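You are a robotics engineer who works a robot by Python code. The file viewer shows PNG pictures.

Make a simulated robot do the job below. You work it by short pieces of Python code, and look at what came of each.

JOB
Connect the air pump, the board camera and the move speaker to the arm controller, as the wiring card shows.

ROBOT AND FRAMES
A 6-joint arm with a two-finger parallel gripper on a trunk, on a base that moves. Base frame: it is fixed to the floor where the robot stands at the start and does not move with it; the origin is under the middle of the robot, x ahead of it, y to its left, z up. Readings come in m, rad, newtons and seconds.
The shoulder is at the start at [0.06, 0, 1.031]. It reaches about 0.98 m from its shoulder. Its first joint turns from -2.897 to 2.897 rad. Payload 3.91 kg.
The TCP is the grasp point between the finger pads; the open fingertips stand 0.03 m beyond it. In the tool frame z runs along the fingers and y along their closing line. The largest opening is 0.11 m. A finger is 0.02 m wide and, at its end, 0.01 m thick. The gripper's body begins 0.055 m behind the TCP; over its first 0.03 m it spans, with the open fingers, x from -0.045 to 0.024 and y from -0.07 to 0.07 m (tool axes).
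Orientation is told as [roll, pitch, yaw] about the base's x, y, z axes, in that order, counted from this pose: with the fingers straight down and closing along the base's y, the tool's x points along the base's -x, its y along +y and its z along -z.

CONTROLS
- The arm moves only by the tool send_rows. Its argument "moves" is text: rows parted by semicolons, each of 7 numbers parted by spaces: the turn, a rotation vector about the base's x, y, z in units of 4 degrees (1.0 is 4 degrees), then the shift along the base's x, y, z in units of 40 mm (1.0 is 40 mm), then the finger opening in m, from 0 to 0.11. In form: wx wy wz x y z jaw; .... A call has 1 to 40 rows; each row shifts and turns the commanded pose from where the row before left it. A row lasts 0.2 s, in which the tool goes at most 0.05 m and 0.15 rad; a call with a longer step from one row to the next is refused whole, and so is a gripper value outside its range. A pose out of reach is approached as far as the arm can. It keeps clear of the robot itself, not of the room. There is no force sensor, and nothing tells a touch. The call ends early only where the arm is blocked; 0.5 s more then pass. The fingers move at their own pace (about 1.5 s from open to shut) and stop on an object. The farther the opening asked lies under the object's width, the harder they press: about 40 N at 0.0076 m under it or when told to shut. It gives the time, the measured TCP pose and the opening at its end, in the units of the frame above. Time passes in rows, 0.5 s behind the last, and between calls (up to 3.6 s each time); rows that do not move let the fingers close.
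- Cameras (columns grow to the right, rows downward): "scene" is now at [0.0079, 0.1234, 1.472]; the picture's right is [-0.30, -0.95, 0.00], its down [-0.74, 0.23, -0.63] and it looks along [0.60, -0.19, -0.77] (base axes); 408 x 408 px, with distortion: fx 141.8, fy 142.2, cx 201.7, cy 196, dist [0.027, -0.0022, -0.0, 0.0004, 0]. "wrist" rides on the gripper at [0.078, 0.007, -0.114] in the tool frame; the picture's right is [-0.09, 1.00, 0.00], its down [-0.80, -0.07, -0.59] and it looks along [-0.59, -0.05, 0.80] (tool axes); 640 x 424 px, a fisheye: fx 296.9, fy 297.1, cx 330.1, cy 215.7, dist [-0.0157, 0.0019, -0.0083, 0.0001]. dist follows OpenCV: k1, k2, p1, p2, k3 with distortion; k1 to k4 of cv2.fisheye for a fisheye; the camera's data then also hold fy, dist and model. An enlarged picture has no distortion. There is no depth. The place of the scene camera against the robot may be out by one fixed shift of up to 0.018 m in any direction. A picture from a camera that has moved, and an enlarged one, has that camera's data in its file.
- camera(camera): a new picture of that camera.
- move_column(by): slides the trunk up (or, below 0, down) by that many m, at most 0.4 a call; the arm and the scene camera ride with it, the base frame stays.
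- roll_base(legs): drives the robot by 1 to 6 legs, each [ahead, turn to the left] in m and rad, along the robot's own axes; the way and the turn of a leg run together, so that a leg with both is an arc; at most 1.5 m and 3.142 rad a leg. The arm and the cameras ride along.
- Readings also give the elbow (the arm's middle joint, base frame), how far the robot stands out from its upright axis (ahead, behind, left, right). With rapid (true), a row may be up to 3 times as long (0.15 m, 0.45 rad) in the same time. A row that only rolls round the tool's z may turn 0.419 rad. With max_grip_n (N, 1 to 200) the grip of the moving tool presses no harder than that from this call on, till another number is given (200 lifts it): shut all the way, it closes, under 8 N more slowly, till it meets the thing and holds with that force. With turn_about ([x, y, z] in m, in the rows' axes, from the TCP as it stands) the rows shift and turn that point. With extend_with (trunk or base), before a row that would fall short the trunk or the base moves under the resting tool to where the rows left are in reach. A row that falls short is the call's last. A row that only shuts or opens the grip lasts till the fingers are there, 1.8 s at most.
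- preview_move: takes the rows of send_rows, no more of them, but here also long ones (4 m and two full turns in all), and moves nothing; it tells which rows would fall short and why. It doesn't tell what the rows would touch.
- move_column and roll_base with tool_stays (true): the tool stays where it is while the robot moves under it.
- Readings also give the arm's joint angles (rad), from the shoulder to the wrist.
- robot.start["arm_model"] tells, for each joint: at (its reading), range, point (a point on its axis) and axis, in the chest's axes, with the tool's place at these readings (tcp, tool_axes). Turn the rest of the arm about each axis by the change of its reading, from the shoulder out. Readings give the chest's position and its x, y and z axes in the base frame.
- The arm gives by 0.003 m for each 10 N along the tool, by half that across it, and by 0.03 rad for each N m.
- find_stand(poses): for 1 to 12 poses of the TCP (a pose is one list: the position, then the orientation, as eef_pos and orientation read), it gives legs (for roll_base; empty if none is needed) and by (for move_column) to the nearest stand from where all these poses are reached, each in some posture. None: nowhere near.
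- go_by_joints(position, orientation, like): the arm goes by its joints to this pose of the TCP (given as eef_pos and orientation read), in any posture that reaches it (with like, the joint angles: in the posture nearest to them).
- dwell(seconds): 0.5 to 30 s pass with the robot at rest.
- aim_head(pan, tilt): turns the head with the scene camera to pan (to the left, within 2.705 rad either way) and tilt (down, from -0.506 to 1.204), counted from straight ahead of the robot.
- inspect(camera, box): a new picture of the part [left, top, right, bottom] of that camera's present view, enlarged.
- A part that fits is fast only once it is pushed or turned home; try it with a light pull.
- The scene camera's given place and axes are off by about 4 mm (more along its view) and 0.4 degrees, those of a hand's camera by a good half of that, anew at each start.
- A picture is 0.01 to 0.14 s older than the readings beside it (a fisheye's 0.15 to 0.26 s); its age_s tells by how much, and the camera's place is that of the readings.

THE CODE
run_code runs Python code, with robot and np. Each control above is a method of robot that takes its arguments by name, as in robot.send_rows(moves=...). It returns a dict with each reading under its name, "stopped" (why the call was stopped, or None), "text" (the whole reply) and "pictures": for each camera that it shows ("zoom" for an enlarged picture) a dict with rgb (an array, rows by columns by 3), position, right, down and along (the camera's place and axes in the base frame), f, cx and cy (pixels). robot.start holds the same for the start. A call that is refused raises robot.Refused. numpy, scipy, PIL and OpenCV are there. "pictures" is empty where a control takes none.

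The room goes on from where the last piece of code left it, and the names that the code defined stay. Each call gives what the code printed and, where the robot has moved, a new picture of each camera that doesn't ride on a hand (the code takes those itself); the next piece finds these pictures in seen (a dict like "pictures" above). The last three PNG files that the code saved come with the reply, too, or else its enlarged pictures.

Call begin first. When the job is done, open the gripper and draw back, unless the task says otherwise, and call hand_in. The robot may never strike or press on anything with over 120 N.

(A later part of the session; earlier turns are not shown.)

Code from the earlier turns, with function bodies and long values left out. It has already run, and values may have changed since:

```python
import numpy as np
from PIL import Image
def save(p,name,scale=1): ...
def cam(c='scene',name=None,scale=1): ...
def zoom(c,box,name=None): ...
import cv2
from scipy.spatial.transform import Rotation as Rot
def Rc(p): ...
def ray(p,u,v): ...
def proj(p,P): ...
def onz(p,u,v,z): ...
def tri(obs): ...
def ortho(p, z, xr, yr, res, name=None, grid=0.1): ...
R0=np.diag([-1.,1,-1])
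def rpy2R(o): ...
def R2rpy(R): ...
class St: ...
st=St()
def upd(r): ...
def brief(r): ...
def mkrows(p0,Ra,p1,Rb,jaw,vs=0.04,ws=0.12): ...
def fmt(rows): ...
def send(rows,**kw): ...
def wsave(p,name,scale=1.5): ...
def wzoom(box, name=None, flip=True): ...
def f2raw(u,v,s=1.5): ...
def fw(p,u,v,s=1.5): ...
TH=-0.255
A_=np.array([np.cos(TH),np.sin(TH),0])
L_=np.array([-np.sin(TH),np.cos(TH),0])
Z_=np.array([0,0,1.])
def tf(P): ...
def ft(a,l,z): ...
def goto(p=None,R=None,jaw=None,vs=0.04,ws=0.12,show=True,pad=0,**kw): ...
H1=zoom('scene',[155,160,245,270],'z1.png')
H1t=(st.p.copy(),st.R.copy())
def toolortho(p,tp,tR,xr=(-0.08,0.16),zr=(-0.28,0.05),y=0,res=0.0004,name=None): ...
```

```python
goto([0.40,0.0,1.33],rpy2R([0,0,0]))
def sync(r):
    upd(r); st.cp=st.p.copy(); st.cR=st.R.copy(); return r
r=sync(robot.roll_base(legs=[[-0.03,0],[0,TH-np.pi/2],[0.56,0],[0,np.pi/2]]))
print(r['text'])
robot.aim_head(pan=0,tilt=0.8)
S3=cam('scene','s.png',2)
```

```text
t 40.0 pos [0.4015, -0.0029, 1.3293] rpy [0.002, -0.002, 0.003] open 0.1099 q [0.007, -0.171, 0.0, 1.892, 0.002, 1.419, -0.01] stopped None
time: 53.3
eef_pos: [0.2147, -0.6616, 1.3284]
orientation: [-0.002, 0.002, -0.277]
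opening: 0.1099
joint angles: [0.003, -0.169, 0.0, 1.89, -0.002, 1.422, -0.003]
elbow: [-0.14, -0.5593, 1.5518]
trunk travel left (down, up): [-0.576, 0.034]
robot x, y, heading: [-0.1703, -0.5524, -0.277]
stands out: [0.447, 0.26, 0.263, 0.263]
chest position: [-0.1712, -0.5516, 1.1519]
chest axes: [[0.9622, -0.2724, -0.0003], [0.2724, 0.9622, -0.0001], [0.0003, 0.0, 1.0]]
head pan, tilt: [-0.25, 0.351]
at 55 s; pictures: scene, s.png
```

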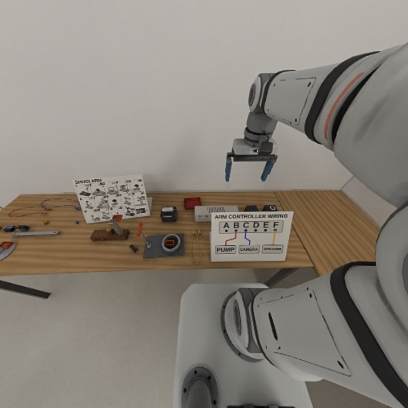

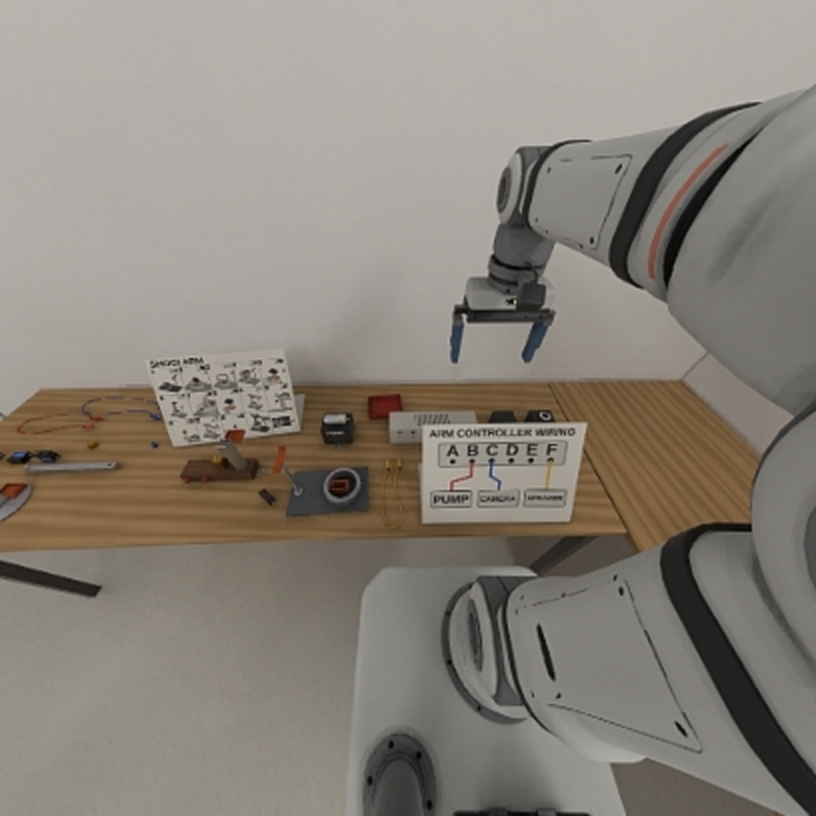

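```python
r=sync(robot.roll_base(legs=[[0.04,0]])); brief(r)
def TR(yaw=0,pitch=0,roll=0):
    # orientation relative to the table frame
    return Rot.from_euler('z',TH+yaw).as_matrix()@Rot.from_euler('y',pitch).as_matrix()@Rot.from_euler('x',roll).as_matrix()@R0
goto(ft(0.50,-0.36,1.28),TR(-np.pi/2))
goto(ft(0.50,-0.33,1.05),TR(-np.pi/2),pad=2)
W3=cam('wrist'); wsave(W3,'w.png')
```

```text
t 56.0 pos [0.2538, -0.6707, 1.3293] rpy [-0.001, 0.001, -0.271] open 0.1099 q [0.003, -0.169, 0.0, 1.89, -0.002, 1.422, -0.003] stopped None
t 59.1 pos [0.395, -0.473, 1.2791] rpy [-0.003, -0.003, -1.828] open 0.1099 q [-0.49, 0.187, 0.0, 1.63, -0.002, 1.33, 2.047] stopped None
t 61.0 pos [0.4013, -0.4458, 1.0483] rpy [-0.004, -0.006, -1.824] open 0.1099 q [-0.543, 0.456, 0.0, 1.92, -0.003, 0.773, 2.098] stopped None
at 61 s; pictures: scene, w.png
```

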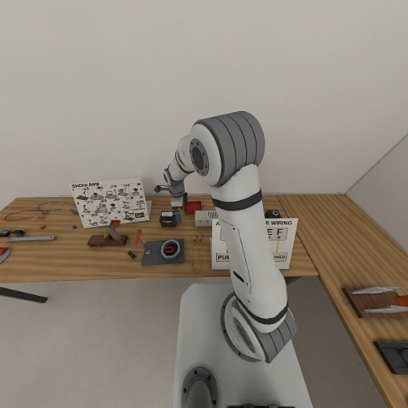

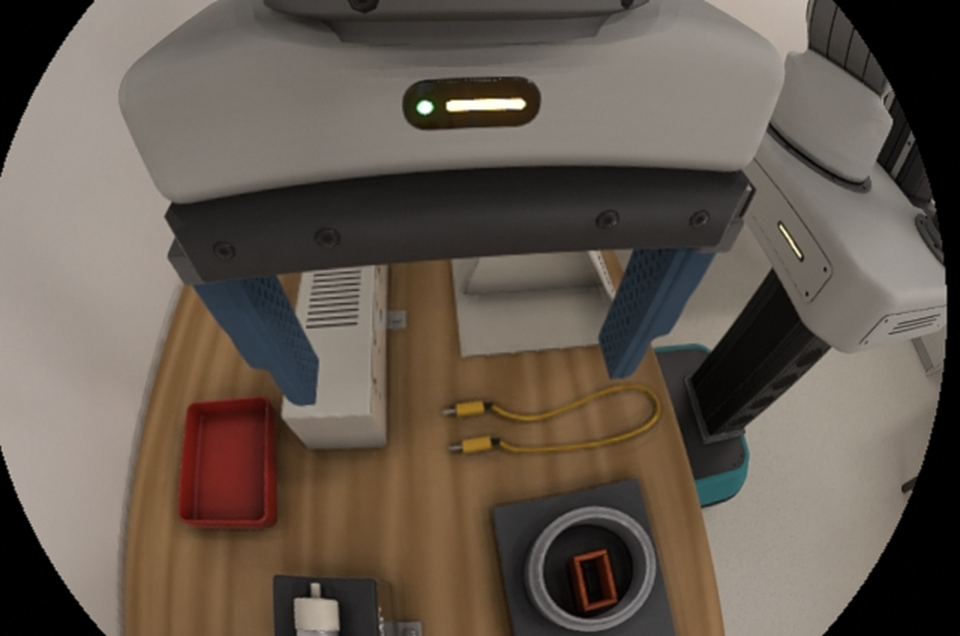

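```python
goto(ft(0.50,-0.34,1.02),TR(-np.pi/2,-0.6),pad=2)
W4=cam('wrist'); wsave(W4,'w4.png')
goto(ft(0.52,-0.36,0.95),TR(-np.pi/2,-0.8),pad=2)
W5=cam('wrist'); wsave(W5,'w5.png')
```

```text
t 62.7 pos [0.3985, -0.4543, 1.0198] rpy [0.003, -0.599, -1.827] open 0.1099 q [-0.709, 0.675, 0.0, 1.737, -0.489, 1.187, 2.557] stopped None
t 63.7 pos [0.4145, -0.4773, 0.95] rpy [-0.005, -0.8, -1.824] open 0.1099 q [-0.702, 0.892, 0.0, 1.637, -0.621, 1.258, 2.653] stopped None
at 64 s; pictures: scene, w4.png, w5.png
```

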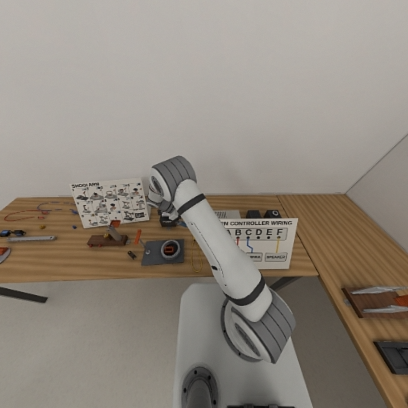

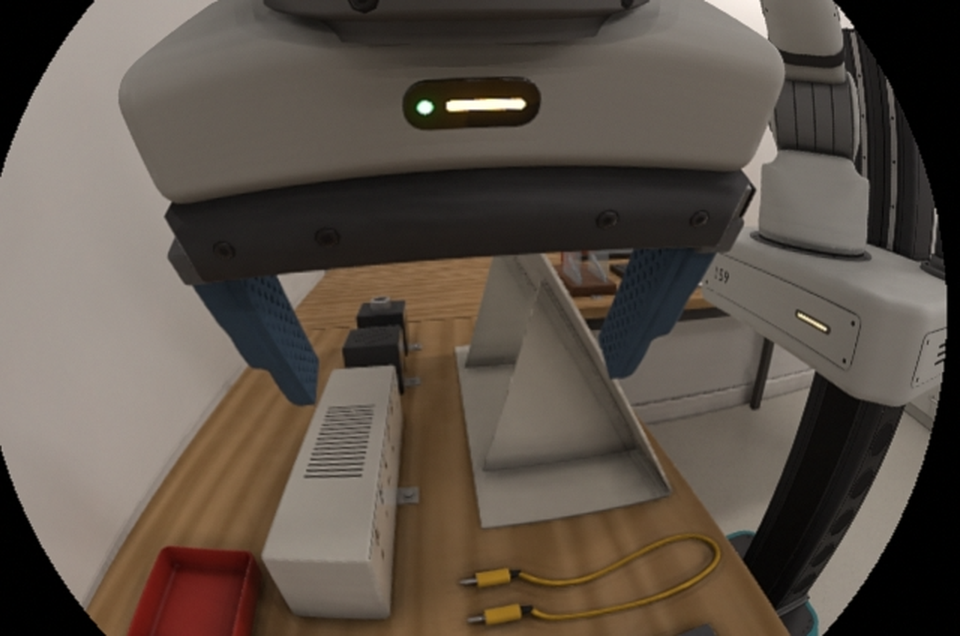

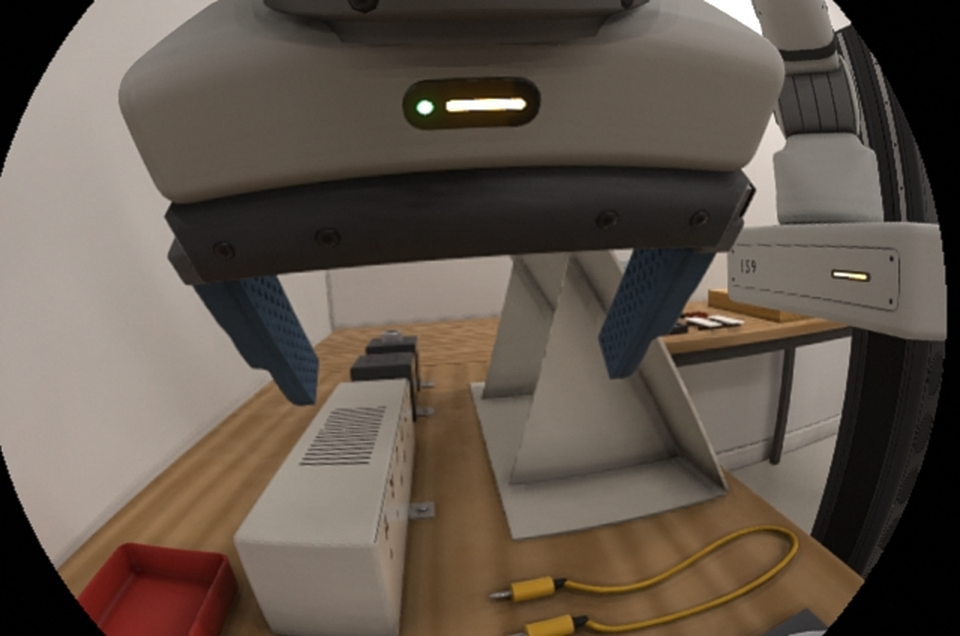

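```python
pts={'gus1 base back':((483,469),(510,484)),'gus1 base front':((634,449),(676,457)),'gus2 base back':((467,365),(483,398)),'foot NL':((482,527),(514,538)),'foot FL':((455,348),(470,383)),'card foot':((669,493),(727,491)),'ctl screw':((408,495),(422,510)),'spk screw':((412,382),(424,412)),'cam screw':((415,347),(427,385)),'tip':((459,582),(491,596)),'ctl TFL':((371,563),(378,544))}
for k,(a,b) in pts.items():
    X,e=tri([fw(W4,*a),fw(W5,*b)]); print(k,tf(X),e)
def onplane(p,u,v,n,d):
    o,dd=ray(p,u,v); return o+dd*(d-o@n)/(dd@n)
g=tf(tri([fw(W4,483,469),fw(W5,510,484)])[0])
print('gusset top',tf(onplane(*fw(W4,544,281),L_,g[1])), tf(onplane(*fw(W5,568,257),L_,g[1])))
```

```text
gus1 base back [ 0.4764 -0.5784  0.7629] [0.0, 0.0]
gus1 base front [ 0.306 -0.576  0.764] [0.0008, 0.0008]
gus2 base back [ 0.4729 -0.8443  0.7574] [0.0006, 0.0006]
foot NL [ 0.487  -0.49    0.7666] [0.0002, 0.0002]
foot FL [ 0.4884 -0.8886  0.7686] [0.0002, 0.0002]
card foot [ 0.3029 -0.4891  0.7701] [0.0003, 0.0003]
ctl screw [ 0.5555 -0.5454  0.7632] [0.0004, 0.0004]
spk screw [ 0.5586 -0.7947  0.7605] [0.0006, 0.0006]
cam screw [ 0.5573 -0.9303  0.7577] [0.0, 0.0]
tip [ 0.5115 -0.4262  0.7703] [0.0, 0.0]
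ctl TFL [ 0.565  -0.3911  0.8448] [0.0003, 0.0003]
gusset top [ 0.4153 -0.5784  0.9634] [ 0.4204 -0.5784  0.9635]
at 64 s; pictures: none, as the robot has not moved
```

```python
AM=robot.start['arm_model']
JI=[0,1,3,4,5,6]
def fk(q,chp,chR):
    T=np.eye(4); pts={}
    for i in range(7):
        pts[i]=chp+chR@(T@np.r_[AM['point'][i],1])[:3]
        pts['ax%d'%i]=chR@T[:3,:3]@np.array(AM['axis'][i])
        if i in JI:
            ax=np.array(AM['axis'][i]);ax=ax/np.linalg.norm(ax); Rj=Rot.from_rotvec(ax*(q[i]-AM['at'][i])).as_matrix(); pt=np.array(AM['point'][i])
            M=np.eye(4);M[:3,:3]=Rj;M[:3,3]=pt-Rj@pt; T=T@M
    p=chp+chR@(T@np.r_[AM['tcp'],1])[:3]; R=chR@T[:3,:3]@np.array(AM['tool_axes']).T
    return p,R,pts
def chest(): return np.array(st.r['chest position']),np.array(st.r['chest axes'])
from scipy.optimize import least_squares
def ik(p,R,q0=None,ch=None):
    q0=np.array(st.r['joint angles'] if q0 is None else q0,float); ch=ch or chest()
    def f(x):
        q=q0.copy();q[JI]=x; pp,RR,_=fk(q,*ch); return np.r_[pp-p,0.3*Rot.from_matrix(RR@R.T).as_rotvec()]
    s=least_squares(f,q0[JI],method='lm'); q=q0.copy(); q[JI]=s.x; return q,np.linalg.norm(s.fun)
print(chest()[1]); p,R,_=fk(st.r['joint angles'],*chest()); print(p,st.p,R2rpy(R),st.r['orientation'])
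p,R,_=fk(st.r['joint angles'],chest()[0],chest()[1].T); print(p,st.p,R2rpy(R),st.r['orientation'])
```

```text
[[ 0.9635 -0.2677 -0.0004]
 [ 0.2677  0.9635 -0.0002]
 [ 0.0004  0.0001  1.    ]]
[ 0.2935 -0.2088  0.949 ] [ 0.4145 -0.4773  0.95  ] [-0.0029 -0.7998 -1.2826] [-0.005, -0.8, -1.824]
[ 0.4145 -0.4786  0.9485] [ 0.4145 -0.4773  0.95  ] [-0.0041 -0.8001 -1.8238] [-0.005, -0.8, -1.824]
at 64 s; pictures: none, as the robot has not moved
```

```python
def chest(): return np.array(st.r['chest position']),np.array(st.r['chest axes']).T
from scipy.spatial import cKDTree
TZ=0.763
def quadpts(p0,p1,p2,tri_=False,d=0.003):
    p0,p1,p2=map(np.array,(p0,p1,p2)); n=int(np.linalg.norm(p1-p0)/d)+2; m=int(np.linalg.norm(p2-p0)/d)+2
    s,t=np.meshgrid(np.linspace(0,1,n),np.linspace(0,1,m)); s=s.ravel();t=t.ravel()
    if tri_: k=s+t<=1.0001; s=s[k];t=t[k]
    return p0+np.outer(s,p1-p0)+np.outer(t,p2-p0)
def boxpts(a0,a1,l0,l1,z1):
    z0=TZ
    return np.vstack([quadpts((a0,l0,z1),(a1,l0,z1),(a0,l1,z1)),quadpts((a0,l0,z0),(a0,l0,z1),(a0,l1,z0)),quadpts((a0,l0,z0),(a0,l0,z1),(a1,l0,z0)),quadpts((a0,l1,z0),(a0,l1,z1),(a1,l1,z0)),quadpts((a1,l0,z0),(a1,l0,z1),(a1,l1,z0))])
OBS={}
def mkobs():
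    OBS['card']=np.vstack([quadpts((0.306,-0.488,TZ),(0.452,-0.488,1.03),(0.306,-0.894,TZ))]+[quadpts((0.477,l,TZ),(0.42,l,0.966),(0.306,l,TZ),True) for l in(-0.577,-0.81)])
    OBS['dev']=np.vstack([boxpts(0.566,0.64,-0.69,-0.395,0.846),boxpts(0.566,0.65,-0.83,-0.75,0.85),boxpts(0.566,0.65,-0.965,-0.885,0.868),boxpts(0.566,0.66,-0.28,-0.17,0.885)])
    OBS['parts']=np.vstack([boxpts(0.34,0.47,-0.34,-0.1,TZ+0.012),boxpts(0.345,0.45,-0.30,-0.20,TZ+0.055),boxpts(0.35,0.43,-0.16,-0.11,TZ+0.2)])
mkobs()
def dbox(P,lo,hi):
    d=np.maximum(np.maximum(np.array(lo)-P,P-np.array(hi)),0); return np.linalg.norm(d,axis=1).min()
def dseg(P,a,b):
    t=np.clip((P-a)@(b-a)/((b-a)@(b-a)),0,1); return np.linalg.norm(P-a-np.outer(t,b-a),axis=1).min()
def clear(p,R,jaw=None,q0=None):
    jaw=st.jaw if jaw is None else jaw
    q,e=ik(p,R,q0); _,_,pt=fk(q,*chest()); out={}
    for nm,O in OBS.items():
        P=O[:,0:1]*A_+O[:,1:2]*L_+O[:,2:3]*Z_; Q=(P-p)@R
        d={'cam':min(dseg(Q,np.array([0.086,-0.003,-0.126]),np.array([0.086,0.017,-0.126]))-0.019,dbox(Q,(0.03,-0.005,-0.155),(0.088,0.02,-0.12))),
           'body':min(dbox(Q,(-0.025,-0.075,-0.115),(0.026,0.075,-0.055)),dbox(Q,(-0.046,-0.03,-0.115),(0,0.03,-0.06))),
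           'fing':min(min(dbox(Q,(-0.0102,min(s*jaw/2,s*(jaw/2+0.013)),-0.03),(0.0102,max(s*jaw/2,s*(jaw/2+0.013)),0.03)),dbox(Q,(-0.015,min(s*jaw/2,s*(jaw/2+0.02)),-0.055),(0.015,max(s*jaw/2,s*(jaw/2+0.02)),-0.03))) for s in(1,-1)),
           'flange':dseg(Q,np.array([0,0,-0.13]),np.array([0,0,-0.2]))-0.038,
           'wrist':dseg(P,pt[5]-0.018*pt['ax5'],pt[5]+0.018*pt['ax5'])-0.04,
           'fore':dseg(P,pt[5],pt[4])-0.043,'upper':dseg(P,pt[1],pt[3])-0.06}
        k=min(d,key=d.get); out[nm]=(k,round(float(d[k]),3))
    return out,q,e
for nm,(a,l,z) in {'graspR':(0.485,-0.428,0.795),'graspL':(0.48,-0.39,0.795),'preB':(0.535,-0.47,0.828),'preC':(0.535,-0.52,0.828),'g1':(0.535,-0.585,0.828),'preF':(0.535,-0.665,0.828),'spk':(0.535,-0.79,0.828),'spk2':(0.535,-0.815,0.828),'cam':(0.535,-0.925,0.828),'hi':(0.535,-0.7,0.87)}.items():
    o,q,e=clear(ft(a,l,z),TR(0),0.03,[0,0.8,0,1.7,0,0.5,0]); print(nm,o,q.round(2),round(e,4))
```

```text
graspR {'card': ('fore', 0.022), 'dev': ('body', 0.036), 'parts': ('fing', 0.06)} [-0.37  0.93  0.    2.06 -0.    0.15  0.35] 0.0
graspL {'card': ('wrist', 0.053), 'dev': ('body', 0.041), 'parts': ('fing', 0.022)} [-0.45  0.94  0.    2.03 -0.    0.18  0.43] 0.0
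preB {'card': ('cam', 0.018), 'dev': ('fing', 0.02), 'parts': ('fing', 0.118)} [-0.25  0.88  0.    1.98  0.    0.29  0.23] 0.0
preC {'card': ('cam', 0.015), 'dev': ('fing', 0.02), 'parts': ('body', 0.156)} [-0.14  0.87  0.    2.    0.    0.27  0.12] 0.0
g1 {'card': ('cam', 0.006), 'dev': ('fing', 0.02), 'parts': ('body', 0.205)} [-0.    0.87  0.    2.02  0.    0.26 -0.02] 0.0
preF {'card': ('cam', 0.015), 'dev': ('fing', 0.02), 'parts': ('body', 0.275)} [ 0.17  0.87  0.    1.99  0.    0.28 -0.19] 0.0
spk {'card': ('cam', 0.011), 'dev': ('fing', 0.018), 'parts': ('body', 0.392)} [ 0.42  0.91  0.    1.86  0.    0.36 -0.43] 0.0
spk2 {'card': ('cam', 0.006), 'dev': ('body', 0.016), 'parts': ('body', 0.416)} [ 0.46  0.93  0.    1.83  0.    0.39 -0.48] 0.0
cam {'card': ('cam', 0.018), 'dev': ('fing', 0.016), 'parts': ('upper', 0.451)} [ 0.63  1.    0.    1.61  0.    0.53 -0.65] 0.0
hi {'card': ('cam', -0.005), 'dev': ('fing', 0.021), 'parts': ('body', 0.324)} [ 0.24  0.78  0.    1.99  0.    0.36 -0.26] 0.0
at 64 s; pictures: none, as the robot has not moved
```

```python
def pathclear(p1,R1,jaw=None,n=None,p0=None,Ra=None):
    p0=st.cp if p0 is None else p0; Ra=st.cR if Ra is None else Ra
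    w=Rot.from_matrix(R1@Ra.T).as_rotvec(); n=n or max(2,int(max(np.linalg.norm(p1-p0)/0.015,np.linalg.norm(w)/0.12))+1)
    q=None; worst={}
    for t in np.linspace(0,1,n+1):
        o,q,e=clear(p0+(p1-p0)*t,Rot.from_rotvec(w*t).as_matrix()@Ra,jaw,q)
        if e>1e-3: worst['ik']=('ik',-1)
        for k,v in o.items():
            if k not in worst or v[1]<worst[k][1]: worst[k]=v
    return worst
def go(a,l,z,yaw=0,pitch=0,roll=0,jaw=None,m=0.008,md=0.004,**kw):
    p=ft(a,l,z); R=TR(yaw,pitch,roll)
    w=pathclear(p,R,max(st.jaw,jaw or 0))
    if w['card'][1]<m or w['parts'][1]<m or w['dev'][1]<md or 'ik' in w: raise RuntimeError('clearance %s'%w)
    kw.setdefault('show',False); r=goto(p,R,jaw,**kw)
    print('t',r['time'],'at',tf(st.p),'rpy',np.array(r['orientation'])-[0,0,TH],'open',r['opening'],w)
    return r
def look(P,half=55,name=None):
    # zoom of wrist cam about world point P
    pw=wpose(); u,v=proj(pw,np.array(P,float))
    r=robot.inspect(camera='wrist',box=[int(max(0,u-half)),int(max(0,v-half)),int(min(640,u+half)),int(min(424,v+half))]); p=r['pictures']['zoom']
    p['tp']=st.p.copy(); p['tR']=st.R.copy(); p['cp']=st.cp.copy(); p['cR']=st.cR.copy(); p['q']=st.r['joint angles']; p['t']=st.r['time']; p['ch']=chest()
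    if name: Image.fromarray(p['rgb'][::-1,::-1]).save(name)
    return p
CP=(W5['position']-st.p)@st.R; CR=st.R.T@Rc(W5); print(CP,CR)
def wpose():
    R=st.R@CR; d=dict(W5); d.update(position=st.p+st.R@CP,right=R[:,0],down=R[:,1],along=R[:,2]); return d
go(0.50,-0.36,1.0,-np.pi/2,0)
go(0.50,-0.37,1.0,0,0,jaw=0.06)
go(0.49,-0.39,0.88,0,0,pad=2)
W6=cam('wrist'); wsave(W6,'w.png')
Z1=look(ft(0.49,-0.41,0.77),50,'z1.png')
Z2=look(ft(0.566,-0.43,0.805),50,'z2.png')
print(Z1['f'],Z2['f'])
```

```text
[ 0.0775  0.0073 -0.1122] [[-0.0877 -0.8006 -0.5929]
 [ 0.9961 -0.07   -0.053 ]
 [ 0.0009 -0.5952  0.8036]]
t 65.6 at [ 0.5014 -0.3616  0.9985] rpy [ 0.002  0.003 -1.565] open 0.1099 {'card': ('body', 0.089), 'dev': ('cam', 0.077), 'parts': ('cam', 0.082)}
t 68.9 at [ 0.5009 -0.3706  0.9994] rpy [-0.002  0.     0.004] open 0.0598 {'card': ('fing', 0.052), 'dev': ('fing', 0.093), 'parts': ('fing', 0.154)}
t 70.3 at [ 0.4888 -0.3902  0.8803] rpy [-0.002  0.     0.002] open 0.0598 {'card': ('body', 0.032), 'dev': ('fing', 0.066), 'parts': ('fing', 0.064)}
1663.4 1809.6
at 70 s; pictures: scene, w.png, z1.png, z2.png
```

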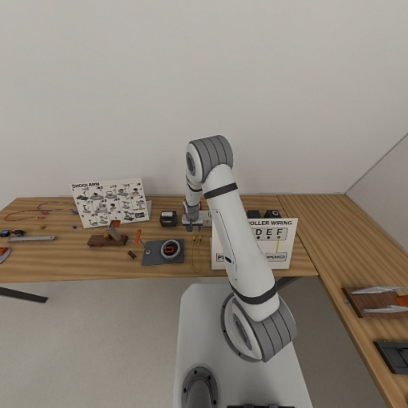

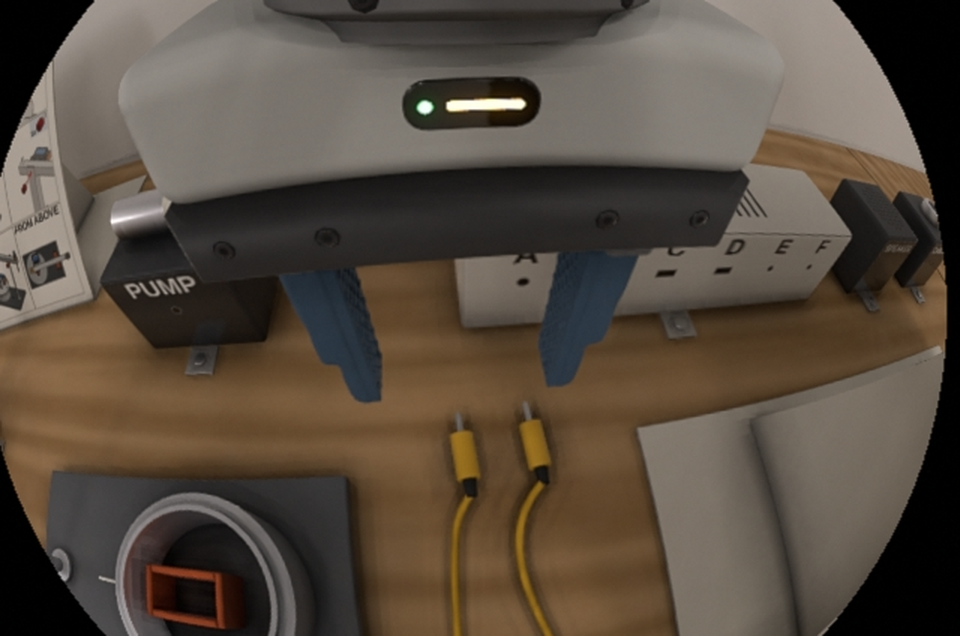

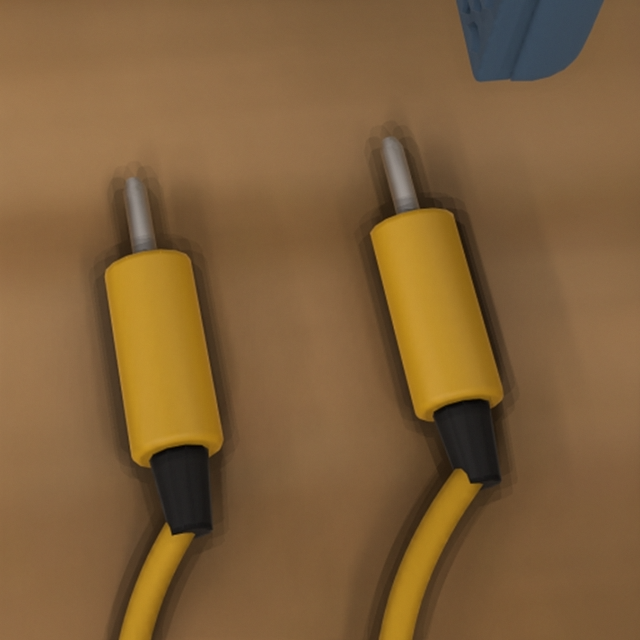

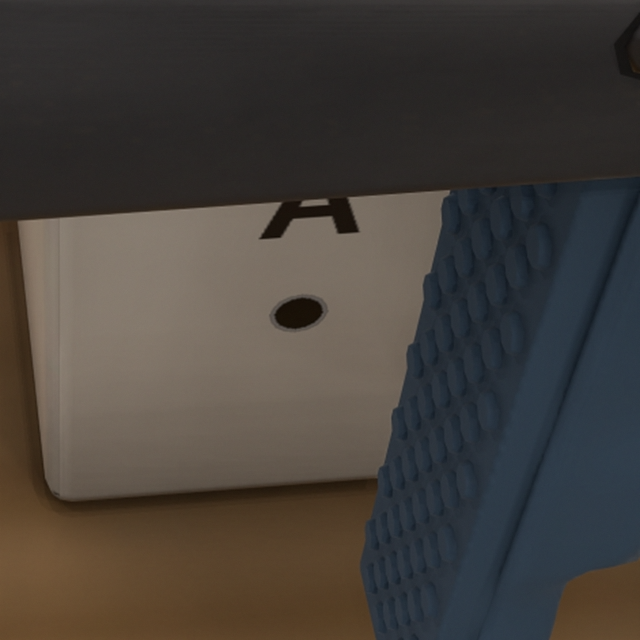

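```python
def he(p): return (p['position']-p['tp'])@p['tR'], Rot.from_matrix(p['tR'].T@Rc(p)@CR.T).as_rotvec()
print(he(Z1),he(Z2))
VIEWS=[]
def snap(targets,half=50,tag=None):
    v={'raw':cam('wrist'),'z':{}, 'tp':st.p.copy(),'tR':st.R.copy(),'cp':st.cp.copy(),'cR':st.cR.copy(),'q':st.r['joint angles'],'ch':chest()}
    for k,P in targets.items():
        u,w=proj(wpose(),P)
        if 30<u<610 and 5<w<260: v['z'][k]=look(P,half)
    VIEWS.append(v); p=list(v['z'].values())[0]; print(len(VIEWS)-1,list(v['z']),he(p),'tp-cp',(v['tp']-v['cp']),'fk-cp',fk(v['q'],*v['ch'])[0]-v['cp'])
    return v
LM={'A':ft(0.566,-0.424,0.803),'B':ft(0.566,-0.472,0.803),'C':ft(0.566,-0.52,0.803),'D':ft(0.566,-0.568,0.803),'E':ft(0.566,-0.616,0.803),'F':ft(0.566,-0.664,0.803),'P':ft(0.566,-0.225,0.803),'S':ft(0.566,-0.79,0.803),'K':ft(0.566,-0.925,0.803),'plugs':ft(0.49,-0.41,0.77)}
snap(LM)
go(0.50,-0.39,0.87,0,-0.35,jaw=0.11,pad=3); snap(LM)
go(0.52,-0.39,0.89,-0.7,-0.1,pad=3); snap(LM)
go(0.50,-0.36,0.95,-1.0,-0.2,pad=3); snap(LM)
def montage(ims,name,n=4,sz=240):
    ims=[np.array(Image.fromarray(i).resize((sz,sz),Image.LANCZOS)) for i in ims]
    while len(ims)%n: ims.append(np.zeros_like(ims[0]))
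    Image.fromarray(np.vstack([np.hstack(ims[i:i+n]) for i in range(0,len(ims),n)])).save(name)
montage([p['rgb'][::-1,::-1] for v in VIEWS for p in v['z'].values()],'m.png',8,160)
```

```text
(array([ 0.0763,  0.0058, -0.1149]), array([-0.0009,  0.0016,  0.0001])) (array([ 0.0763,  0.0058, -0.1149]), array([-0.0009,  0.0016,  0.0001]))
0 ['A', 'B', 'C', 'D', 'E', 'F', 'P', 'S', 'plugs'] (array([ 0.0763,  0.0058, -0.1149]), array([-0.0009,  0.0016,  0.0001])) tp-cp [-0.0012  0.0001  0.0003] fk-cp [-0.0021  0.0001 -0.0011]
PROBLEM time: 71.4
eef_pos: [0.3827, -0.5024, 0.8739]
orientation: [0.001, -0.212, -0.252]
opening: 0.1103
joint angles: [-0.476, 0.731, 0.0, 2.162, -1.038, 0.11, 1.485]
elbow: [0.2162, -0.5177, 1.4244]
out of reach, approached as far as the arm can: row 3 (row 3: the arm can't take that pose from this posture; short by 0.004 m and 0.087 rad)
joints allow a turn about the tool's z of: [1.571, -4.712]
trunk travel left (down, up): [-0.576, 0.034]
robot x, y, heading: [-0.1342, -0.5622, -0.267]
stands out: [0.511, 0.26, 0.265, 0.263]
chest position: [-0.1318, -0.5621, 1.1507]
chest axes: [[0.9635, -0.2677, -0.0001], [0.2677, 0.9635, 0.0], [0.0001, -0.0001, 1.0]]
head pan, tilt: [0.0, 0.801]
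Traceback (most recent call last):
  File "code21", line 14, in <module>
    go(0.50,-0.39,0.87,0,-0.35,jaw=0.11,pad=3); snap(LM)
    ~~^^^^^^^^^^^^^^^^^^^^^^^^^^^^^^^^^^^^^^^^
  File "code20", line 16, in go
    kw.setdefault('show',False); r=goto(p,R,jaw,**kw)
                                   ~~~~^^^^^^^^^^^^^^
  File "code11", line 10, in goto
    print('PROBLEM',r['text']); st.cp=st.p.copy(); st.cR=st.R.copy(); raise RuntimeError('short')
                                                                      ^^^^^^^^^^^^^^^^^^^^^^^^^^^
RuntimeError: short
at 71 s; pictures: scene, 074_zoom.png, 075_zoom.png, 076_zoom.png
```

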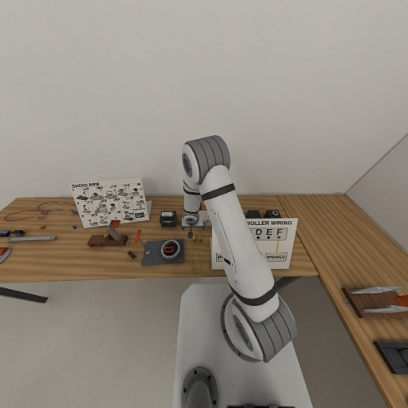

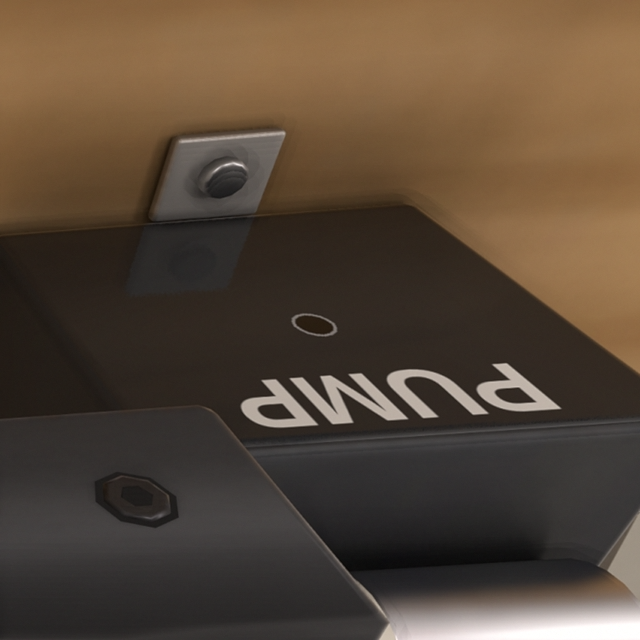

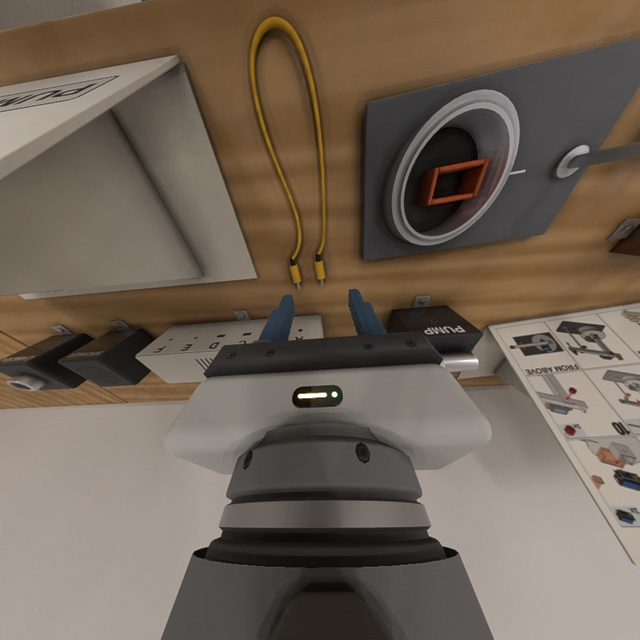

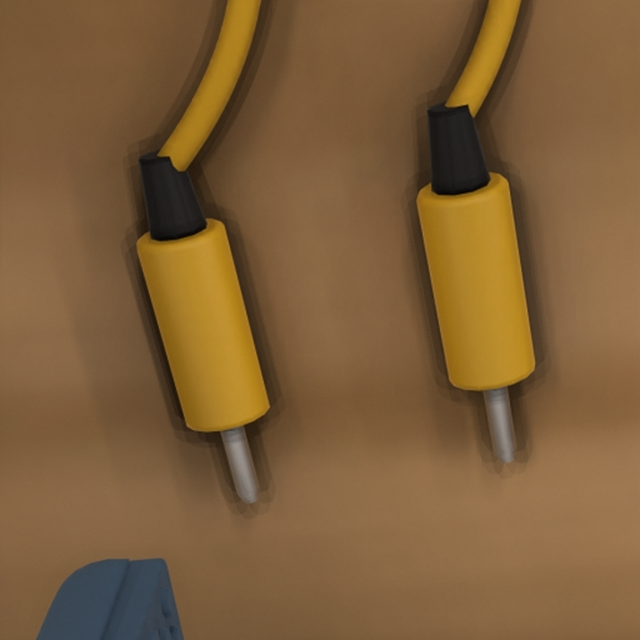

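```python
goto(ft(0.50,-0.39,0.90),TR(0,0),ws=0.03,vs=0.01,pad=2)
r=sync(robot.move_column(by=-0.05,tool_stays=True)); brief(r)
for nm,(a,l,z) in {'graspR':(0.485,-0.428,0.795),'preB':(0.535,-0.47,0.828),'preC':(0.535,-0.52,0.828),'preF':(0.535,-0.665,0.828),'spk':(0.535,-0.79,0.828),'cam':(0.535,-0.925,0.828)}.items():
    o,q,e=clear(ft(a,l,z),TR(0),0.03); print(nm,o,q.round(2),round(e,4))
def pathclear(p1,R1,jaw=None,n=None,p0=None,Ra=None):
    p0=st.cp if p0 is None else p0; Ra=st.cR if Ra is None else Ra
    w=Rot.from_matrix(R1@Ra.T).as_rotvec(); n=n or max(2,int(max(np.linalg.norm(p1-p0)/0.015,np.linalg.norm(w)/0.12))+1)
    q=None; worst={}
    for t in np.linspace(0,1,n+1):
        o,q,e=clear(p0+(p1-p0)*t,Rot.from_rotvec(w*t).as_matrix()@Ra,jaw,q)
        if e>1e-3 or q[5]<0.15 or abs(q[6])>2.95 or q[3]<0.25 or q[3]>2.5 or q[5]>1.98: worst['ik']=(q.round(2),-1)
        for k,v in o.items():
            if k not in worst or v[1]<worst[k][1]: worst[k]=v
    return worst
```

```text
t 73.6 pos [0.3845, -0.5045, 0.9] rpy [-0.001, -0.006, -0.257] open 0.1103 q [-0.433, 0.702, 0.0, 2.049, -0.012, 0.386, 0.428] stopped None
t 75.0 pos [0.3851, -0.5033, 0.9008] rpy [-0.001, -0.006, -0.255] open 0.1103 q [-0.435, 0.592, 0.0, 2.056, -0.01, 0.487, 0.426] stopped None
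graspR {'card': ('fore', 0.019), 'dev': ('body', 0.036), 'parts': ('fing', 0.06)} [-0.37  0.81  0.    2.1  -0.    0.23  0.35] 0.0
preB {'card': ('cam', 0.018), 'dev': ('fing', 0.02), 'parts': ('fing', 0.118)} [-0.25  0.77  0.    2.01 -0.    0.37  0.23] 0.0
preC {'card': ('cam', 0.015), 'dev': ('fing', 0.02), 'parts': ('body', 0.156)} [-0.14  0.76  0.    2.04 -0.    0.35  0.13] 0.0
preF {'card': ('cam', 0.015), 'dev': ('fing', 0.02), 'parts': ('body', 0.275)} [ 0.17  0.76  0.    2.02 -0.    0.36 -0.19] 0.0
spk {'card': ('cam', 0.011), 'dev': ('fing', 0.018), 'parts': ('body', 0.392)} [ 0.41  0.81  0.    1.89  0.    0.44 -0.43] 0.0
cam {'card': ('cam', 0.018), 'dev': ('fing', 0.016), 'parts': ('upper', 0.422)} [ 0.63  0.91  0.    1.64  0.    0.59 -0.65] 0.0
at 75 s; pictures: scene
```

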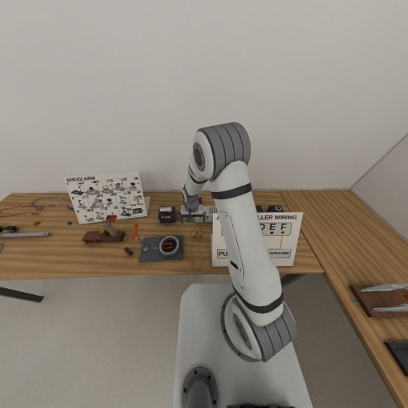

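```python
CP=np.array([0.078,0.007,-0.114])
def snap(targets,half=50,tag=None):
    v={'raw':cam('wrist'),'z':{}, 'tp':st.p.copy(),'tR':st.R.copy(),'cp':st.cp.copy(),'cR':st.cR.copy(),'q':st.r['joint angles'],'ch':chest()}
    for k,P in targets.items():
        u,w=proj(wpose(),P)
        if 100<u<560 and 5<w<260: v['z'][k]=look(P,half)
    VIEWS.append(v); p=list(v['z'].values())[0]; print('   ',len(VIEWS)-1,list(v['z']),he(p)[0],'tp-cp',(v['tp']-v['cp']),'fk-cp',fk(v['q'],*v['ch'])[0]-v['cp'])
    return v
for ps in [(0.50,-0.39,0.93,0,0),(0.52,-0.41,0.89,-0.7,0),(0.52,-0.38,0.97,-1.2,-0.3),(0.53,-0.36,0.96,-0.3,0.1),(0.52,-0.36,0.95,0.6,0),(0.53,-0.30,0.96,0.9,-0.1),(0.50,-0.37,1.05,0,-0.2),(0.515,-0.42,0.85,0,0)]:
    try:
        go(*ps,pad=3); snap(LM)
    except RuntimeError as e: print(e)
def montage(ims,name,n=4,sz=240):
    ims=[np.array(Image.fromarray(i).resize((sz,sz),Image.LANCZOS)) for i in ims]
    while len(ims)%n: ims.append(np.zeros_like(ims[0]))
    Image.fromarray(np.vstack([np.hstack(ims[i:i+n]) for i in range(0,len(ims),n)])).save(name)
keys=list(LM)
montage([v['z'][k]['rgb'][::-1,::-1] if k in v['z'] else np.zeros((64,64,3),np.uint8) for v in VIEWS for k in keys],'m.png',len(keys),140)
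```

```text
t 75.8 at [ 0.4991 -0.3905  0.9301] rpy [-0.002  0.003  0.002] open 0.1103 {'card': ('body', 0.032), 'dev': ('fing', 0.061), 'parts': ('fing', 0.069)}
    1 ['A', 'B', 'C', 'D', 'E', 'F', 'P', 'plugs'] [ 0.0768  0.0068 -0.1139] tp-cp [-0.001  -0.0003  0.0001] fk-cp [-0.0008 -0.0014  0.0006]
t 77.7 at [ 0.5209 -0.4099  0.8882] rpy [-0.003  0.    -0.701] open 0.1103 {'card': ('body', 0.027), 'dev': ('fing', 0.025), 'parts': ('fing', 0.094)}
    2 ['A', 'B', 'C', 'P', 'plugs'] [ 0.0772  0.0062 -0.1149] tp-cp [ 0.0009 -0.0001 -0.0018] fk-cp [-0.0011 -0.0007 -0.0003]
t 79.4 at [ 0.519  -0.3813  0.9692] rpy [-0.001 -0.302 -1.199] open 0.1103 {'card': ('body', 0.035), 'dev': ('fing', 0.025), 'parts': ('fing', 0.117)}
    3 ['A', 'B', 'C', 'D', 'E', 'F', 'plugs'] [ 0.0763  0.0092 -0.1137] tp-cp [-0.0013 -0.001  -0.0008] fk-cp [-0.0007 -0.003   0.0008]
t 82.0 at [ 0.5296 -0.3609  0.9594] rpy [ 0.     0.1   -0.302] open 0.1103 {'card': ('body', 0.062), 'dev': ('fing', 0.048), 'parts': ('cam', 0.137)}
    4 ['A', 'B', 'C', 'D', 'E', 'F', 'P', 'plugs'] [ 0.0769  0.0069 -0.1139] tp-cp [-0.0007 -0.0008 -0.0006] fk-cp [-0.0014 -0.0012 -0.0007]
t 84.2 at [ 0.5188 -0.3609  0.9504] rpy [-0.003 -0.004  0.599] open 0.1103 {'card': ('cam', 0.071), 'dev': ('fing', 0.048), 'parts': ('fing', 0.105)}
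    5 ['A', 'B', 'C', 'D', 'P', 'plugs'] [ 0.0763  0.0073 -0.1132] tp-cp [-0.0014 -0.0006  0.0004] fk-cp [-0.0013 -0.0014  0.0006]
t 85.5 at [ 0.5295 -0.3005  0.9586] rpy [-0.004 -0.098  0.902] open 0.1103 {'card': ('cam', 0.071), 'dev': ('fing', 0.064), 'parts': ('fing', 0.101)}
    6 ['A', 'B', 'P'] [ 0.0775  0.0062 -0.1148] tp-cp [-0.0006 -0.0004 -0.0014] fk-cp [-0.001  -0.0016 -0.0007]
t 87.8 at [ 0.4997 -0.3714  1.0495] rpy [-0.001 -0.198 -0.002] open 0.1103 {'card': ('fing', 0.065), 'dev': ('fing', 0.064), 'parts': ('fing', 0.101)}
    7 ['A', 'B', 'C', 'D', 'E', 'F', 'P', 'plugs'] [ 0.0777  0.0073 -0.1135] tp-cp [-0.0006 -0.0012 -0.0005] fk-cp [-0.0007 -0.0018 -0.0003]
t 89.7 at [ 0.5149 -0.4221  0.8504] rpy [-0.001 -0.002 -0.003] open 0.1103 {'card': ('body', 0.026), 'dev': ('fing', 0.041), 'parts': ('fing', 0.058)}
    8 ['A', 'B', 'C', 'D', 'E', 'plugs'] [ 0.0766  0.0066 -0.1119] tp-cp [-0.0006 -0.002   0.0004] fk-cp [-0.0008 -0.0029  0.0007]
at 90 s; pictures: scene, m.png
```

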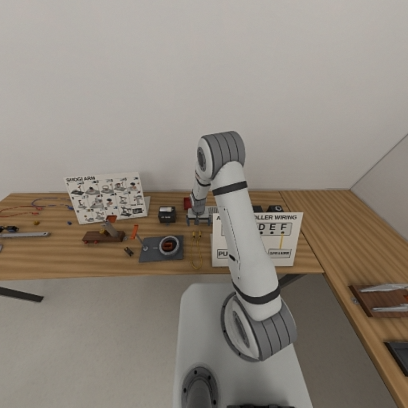

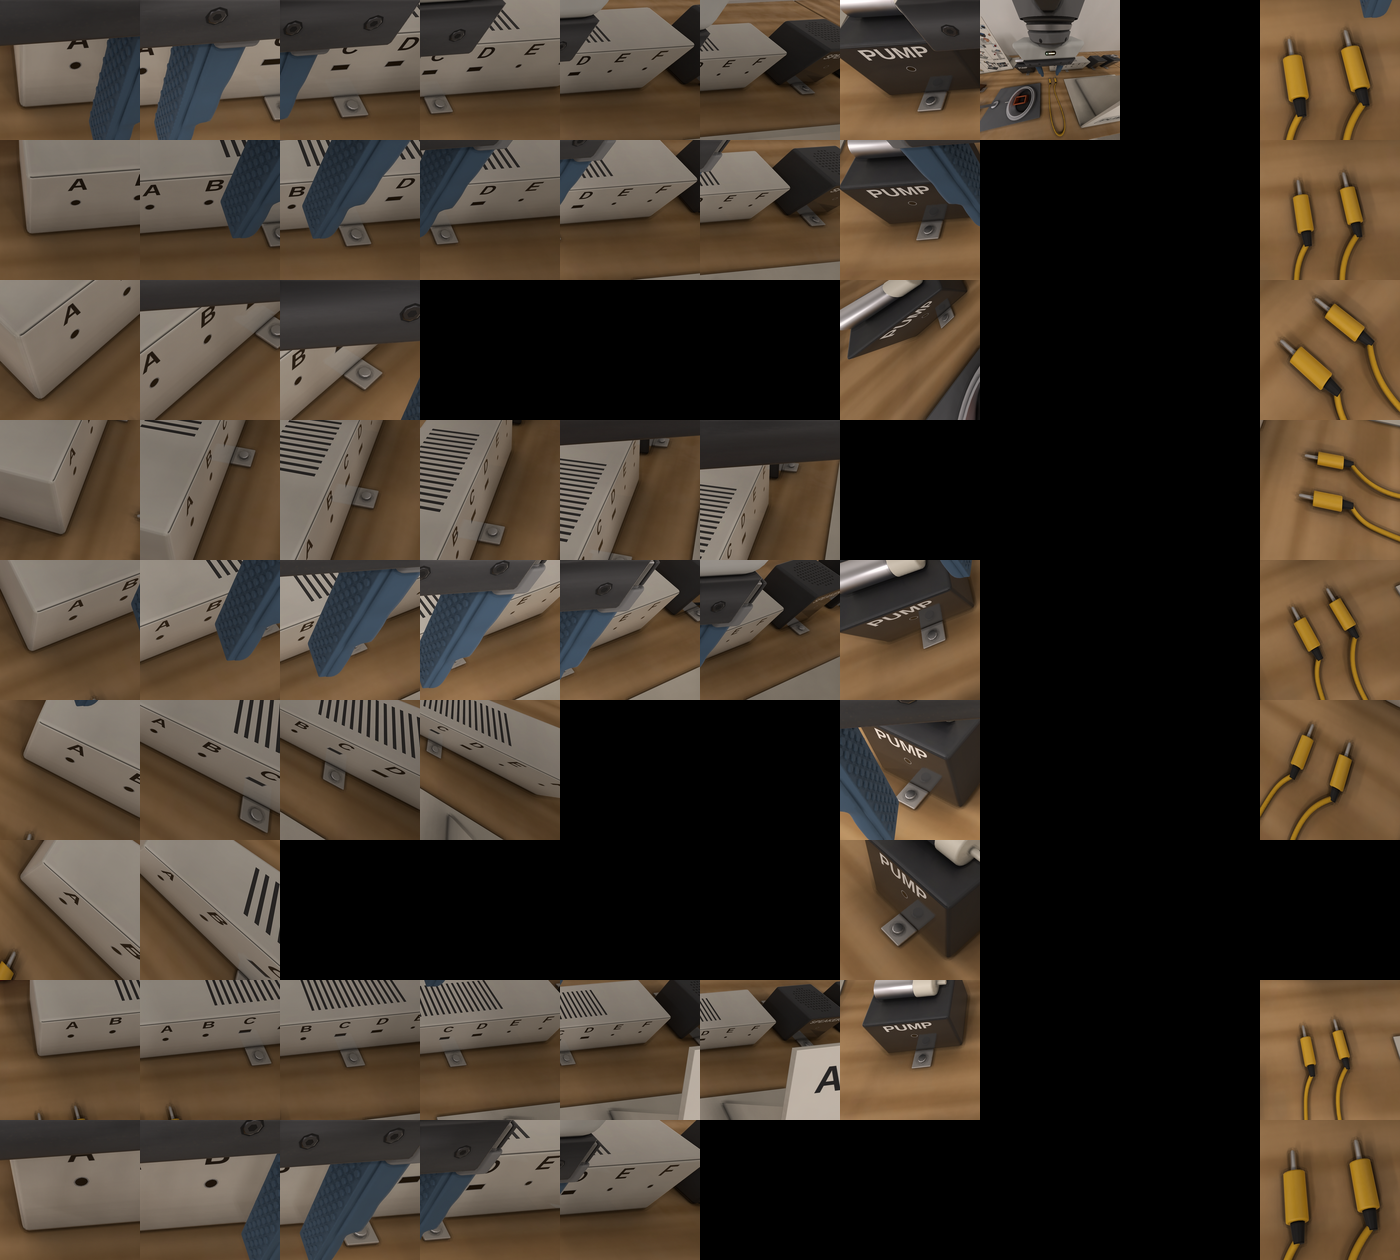

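```python
def rect(p,C,U,V,hu,hv,res):
    # image rows along -V, columns along U
    us=np.arange(-hu,hu+res/2,res); vs=np.arange(hv,-hv-res/2,-res)
    Vv,Uu=np.meshgrid(vs,us,indexing='ij'); P=C+Uu[...,None]*U+Vv[...,None]*V
    uv=proj(p,P).astype(np.float32); return cv2.remap(p['rgb'],uv[...,0],uv[...,1],cv2.INTER_CUBIC),P,uv
from scipy import ndimage as ndi
def hole(p,C,kind='round',h=0.014):
    im,P,uv=rect(p,C,-L_,Z_,h,h,0.0001); g=im.astype(float).mean(2); bg=np.percentile(g,70)
    dk=np.percentile(ndi.gaussian_filter(g,3),0.5)
    m=g<(dk+0.35*(bg-dk)); lab,n=ndi.label(m); best=None
    for i in range(1,n+1):
        k=lab==i; A=k.sum()*0.01
        if A<5 or A>120 or k[0].any() or k[-1].any() or k[:,0].any() or k[:,-1].any(): continue
        ys,xs=np.nonzero(k); w,hh=(np.ptp(xs)+1)*0.1,(np.ptp(ys)+1)*0.1
        if A/(w*hh)<0.6: continue
        d=np.hypot(xs.mean()-g.shape[1]/2,ys.mean()-g.shape[0]/2)
        if best is None or d<best[0]: best=(d,P[k].mean(0),w,hh,xs.mean(),ys.mean())
    im=im.copy()
    if best is None: return None,im
    cv2.drawMarker(im,(int(best[4]),int(best[5])),(0,255,0),cv2.MARKER_CROSS,15,2)
    cv2.putText(im,'%.1fx%.1f'%best[2:4],(5,25),0,0.9,(255,0,0),2)
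    return (proj(p,best[1]),best[1]),im
ims=[];obs={}
for i,v in enumerate(VIEWS):
    for k in 'ABCDEFP':
        if k in v['z']:
            o,im=hole(v['z'][k],LM[k]); ims.append(im)
            if o: obs[i,k]=o[0]; print(i,k,tf(o[1]))
        else: ims.append(np.zeros((64,64,3),np.uint8))
montage(ims,'m.png',7,140)
```

```text
0 A [ 0.566  -0.4299  0.811 ]
0 C [ 0.566  -0.5185  0.8118]
0 D [ 0.566  -0.5625  0.8124]
0 E [ 0.566  -0.6063  0.8127]
0 P [ 0.566  -0.2203  0.8088]
1 A [ 0.566  -0.4285  0.8113]
1 B [ 0.566  -0.4727  0.812 ]
1 D [ 0.566  -0.5604  0.8134]
1 P [ 0.566  -0.219   0.8083]
2 P [ 0.566  -0.2231  0.8103]
5 A [ 0.566  -0.4273  0.8131]
5 B [ 0.566  -0.4712  0.8136]
5 C [ 0.566  -0.515   0.8141]
5 P [ 0.566  -0.2203  0.811 ]
6 P [ 0.566  -0.2203  0.8142]
7 A [ 0.566  -0.4302  0.8134]
7 P [ 0.566  -0.2208  0.8101]
8 A [ 0.566  -0.4301  0.8078]
8 B [ 0.566  -0.4739  0.8081]
8 D [ 0.566  -0.5611  0.8089]
8 E [ 0.566  -0.6046  0.8091]
at 90 s; pictures: m.png
```

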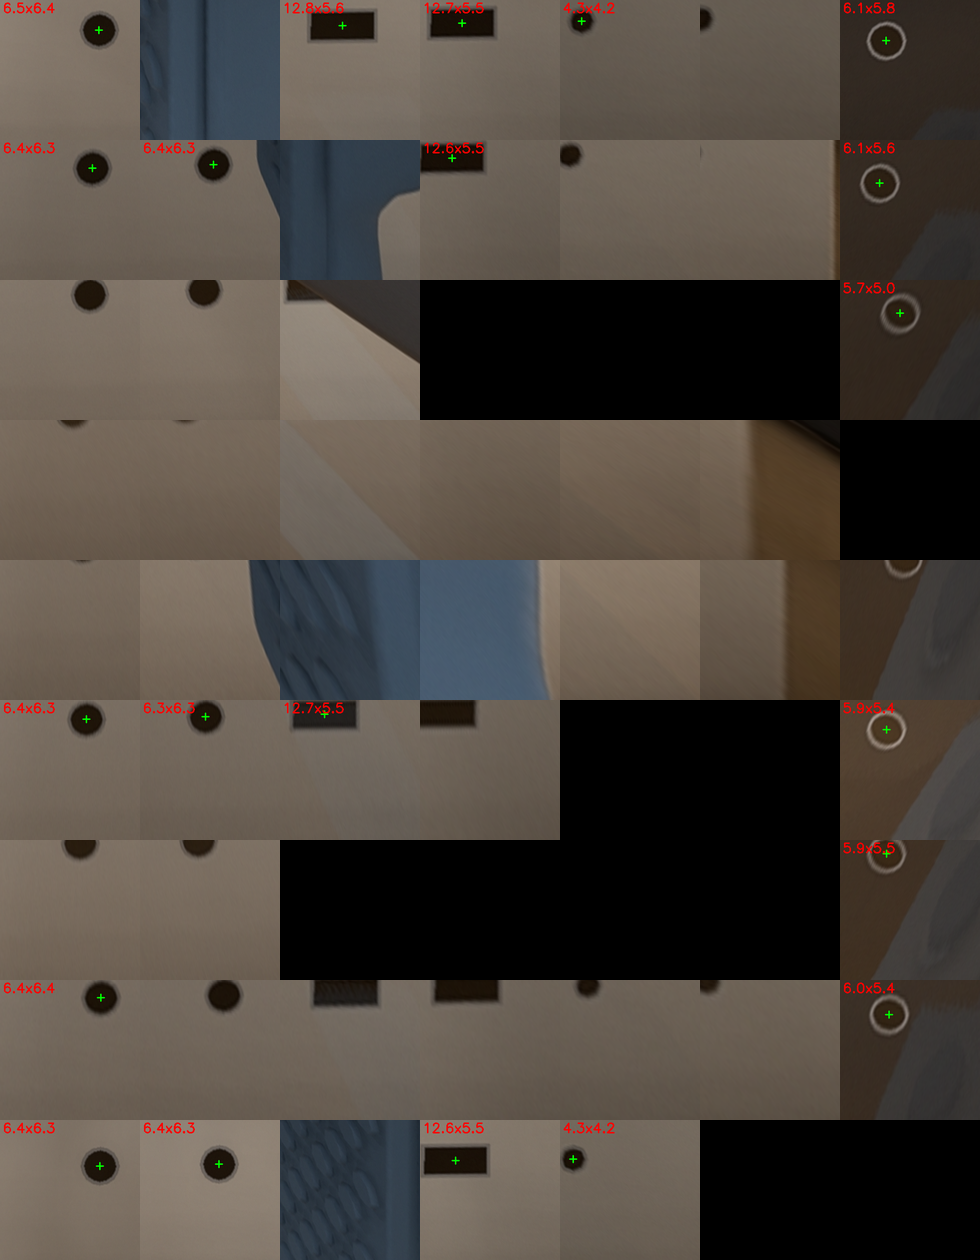

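```python
for j,k in enumerate('ABCDEF'): LM[k]=ft(0.570,-0.430-0.0445*j,0.806)
LM['P']=ft(0.570,-0.218,0.803)
ims=[];obs={}
for i,v in enumerate(VIEWS):
    for k in 'ABCDEFP':
        if k in v['z']:
            o,im=hole(v['z'][k],LM[k]); ims.append(im)
            if o: obs[i,k]=o[0]
        else: ims.append(np.zeros((64,64,3),np.uint8))
montage(ims,'m.png',7,140)
def ymask(im):
    hsv=cv2.cvtColor(im,cv2.COLOR_RGB2HSV); return (hsv[...,1]>170)&(hsv[...,0]>15)&(hsv[...,0]<30)
ims=[]
for i,v in enumerate(VIEWS):
    if 'plugs' in v['z']:
        p=v['z']['plugs']; im,P,uv=rect(p,ft(0.487,-0.412,0.768),-L_,A_,0.035,0.035,0.0002)
        m=ymask(cv2.GaussianBlur(im,(0,0),1)); m=ndi.binary_opening(ndi.binary_fill_holes(m),np.ones((30,30))); lab,n=ndi.label(m)
        cs=sorted([P[lab==j].mean(0) for j in range(1,n+1)],key=lambda x:-x@L_)
        im=im.copy(); im[m^ndi.binary_erosion(m)]=(255,0,0); ims.append(im)
        print(i,[tf(c) for c in cs])
        if n==2: obs[i,'y1']=proj(p,cs[0]); obs[i,'y2']=proj(p,cs[1])
montage(ims,'m2.png',4,240)
```

```text
0 [array([ 0.4866, -0.3912,  0.768 ]), array([ 0.4892, -0.4293,  0.768 ])]
1 [array([ 0.4859, -0.3901,  0.768 ]), array([ 0.4887, -0.4279,  0.768 ])]
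2 [array([ 0.4867, -0.3919,  0.768 ]), array([ 0.4896, -0.4296,  0.768 ])]
3 [array([ 0.4854, -0.3928,  0.768 ]), array([ 0.4882, -0.4303,  0.768 ])]
4 [array([ 0.4871, -0.3916,  0.768 ]), array([ 0.4898, -0.4294,  0.768 ])]
5 [array([ 0.4859, -0.3886,  0.768 ]), array([ 0.4885, -0.4263,  0.768 ])]
7 [array([ 0.4858, -0.392 ,  0.768 ]), array([ 0.4885, -0.43  ,  0.768 ])]
8 [array([ 0.4865, -0.3913,  0.768 ]), array([ 0.489 , -0.4285,  0.768 ])]
at 90 s; pictures: m.png, m2.png
```

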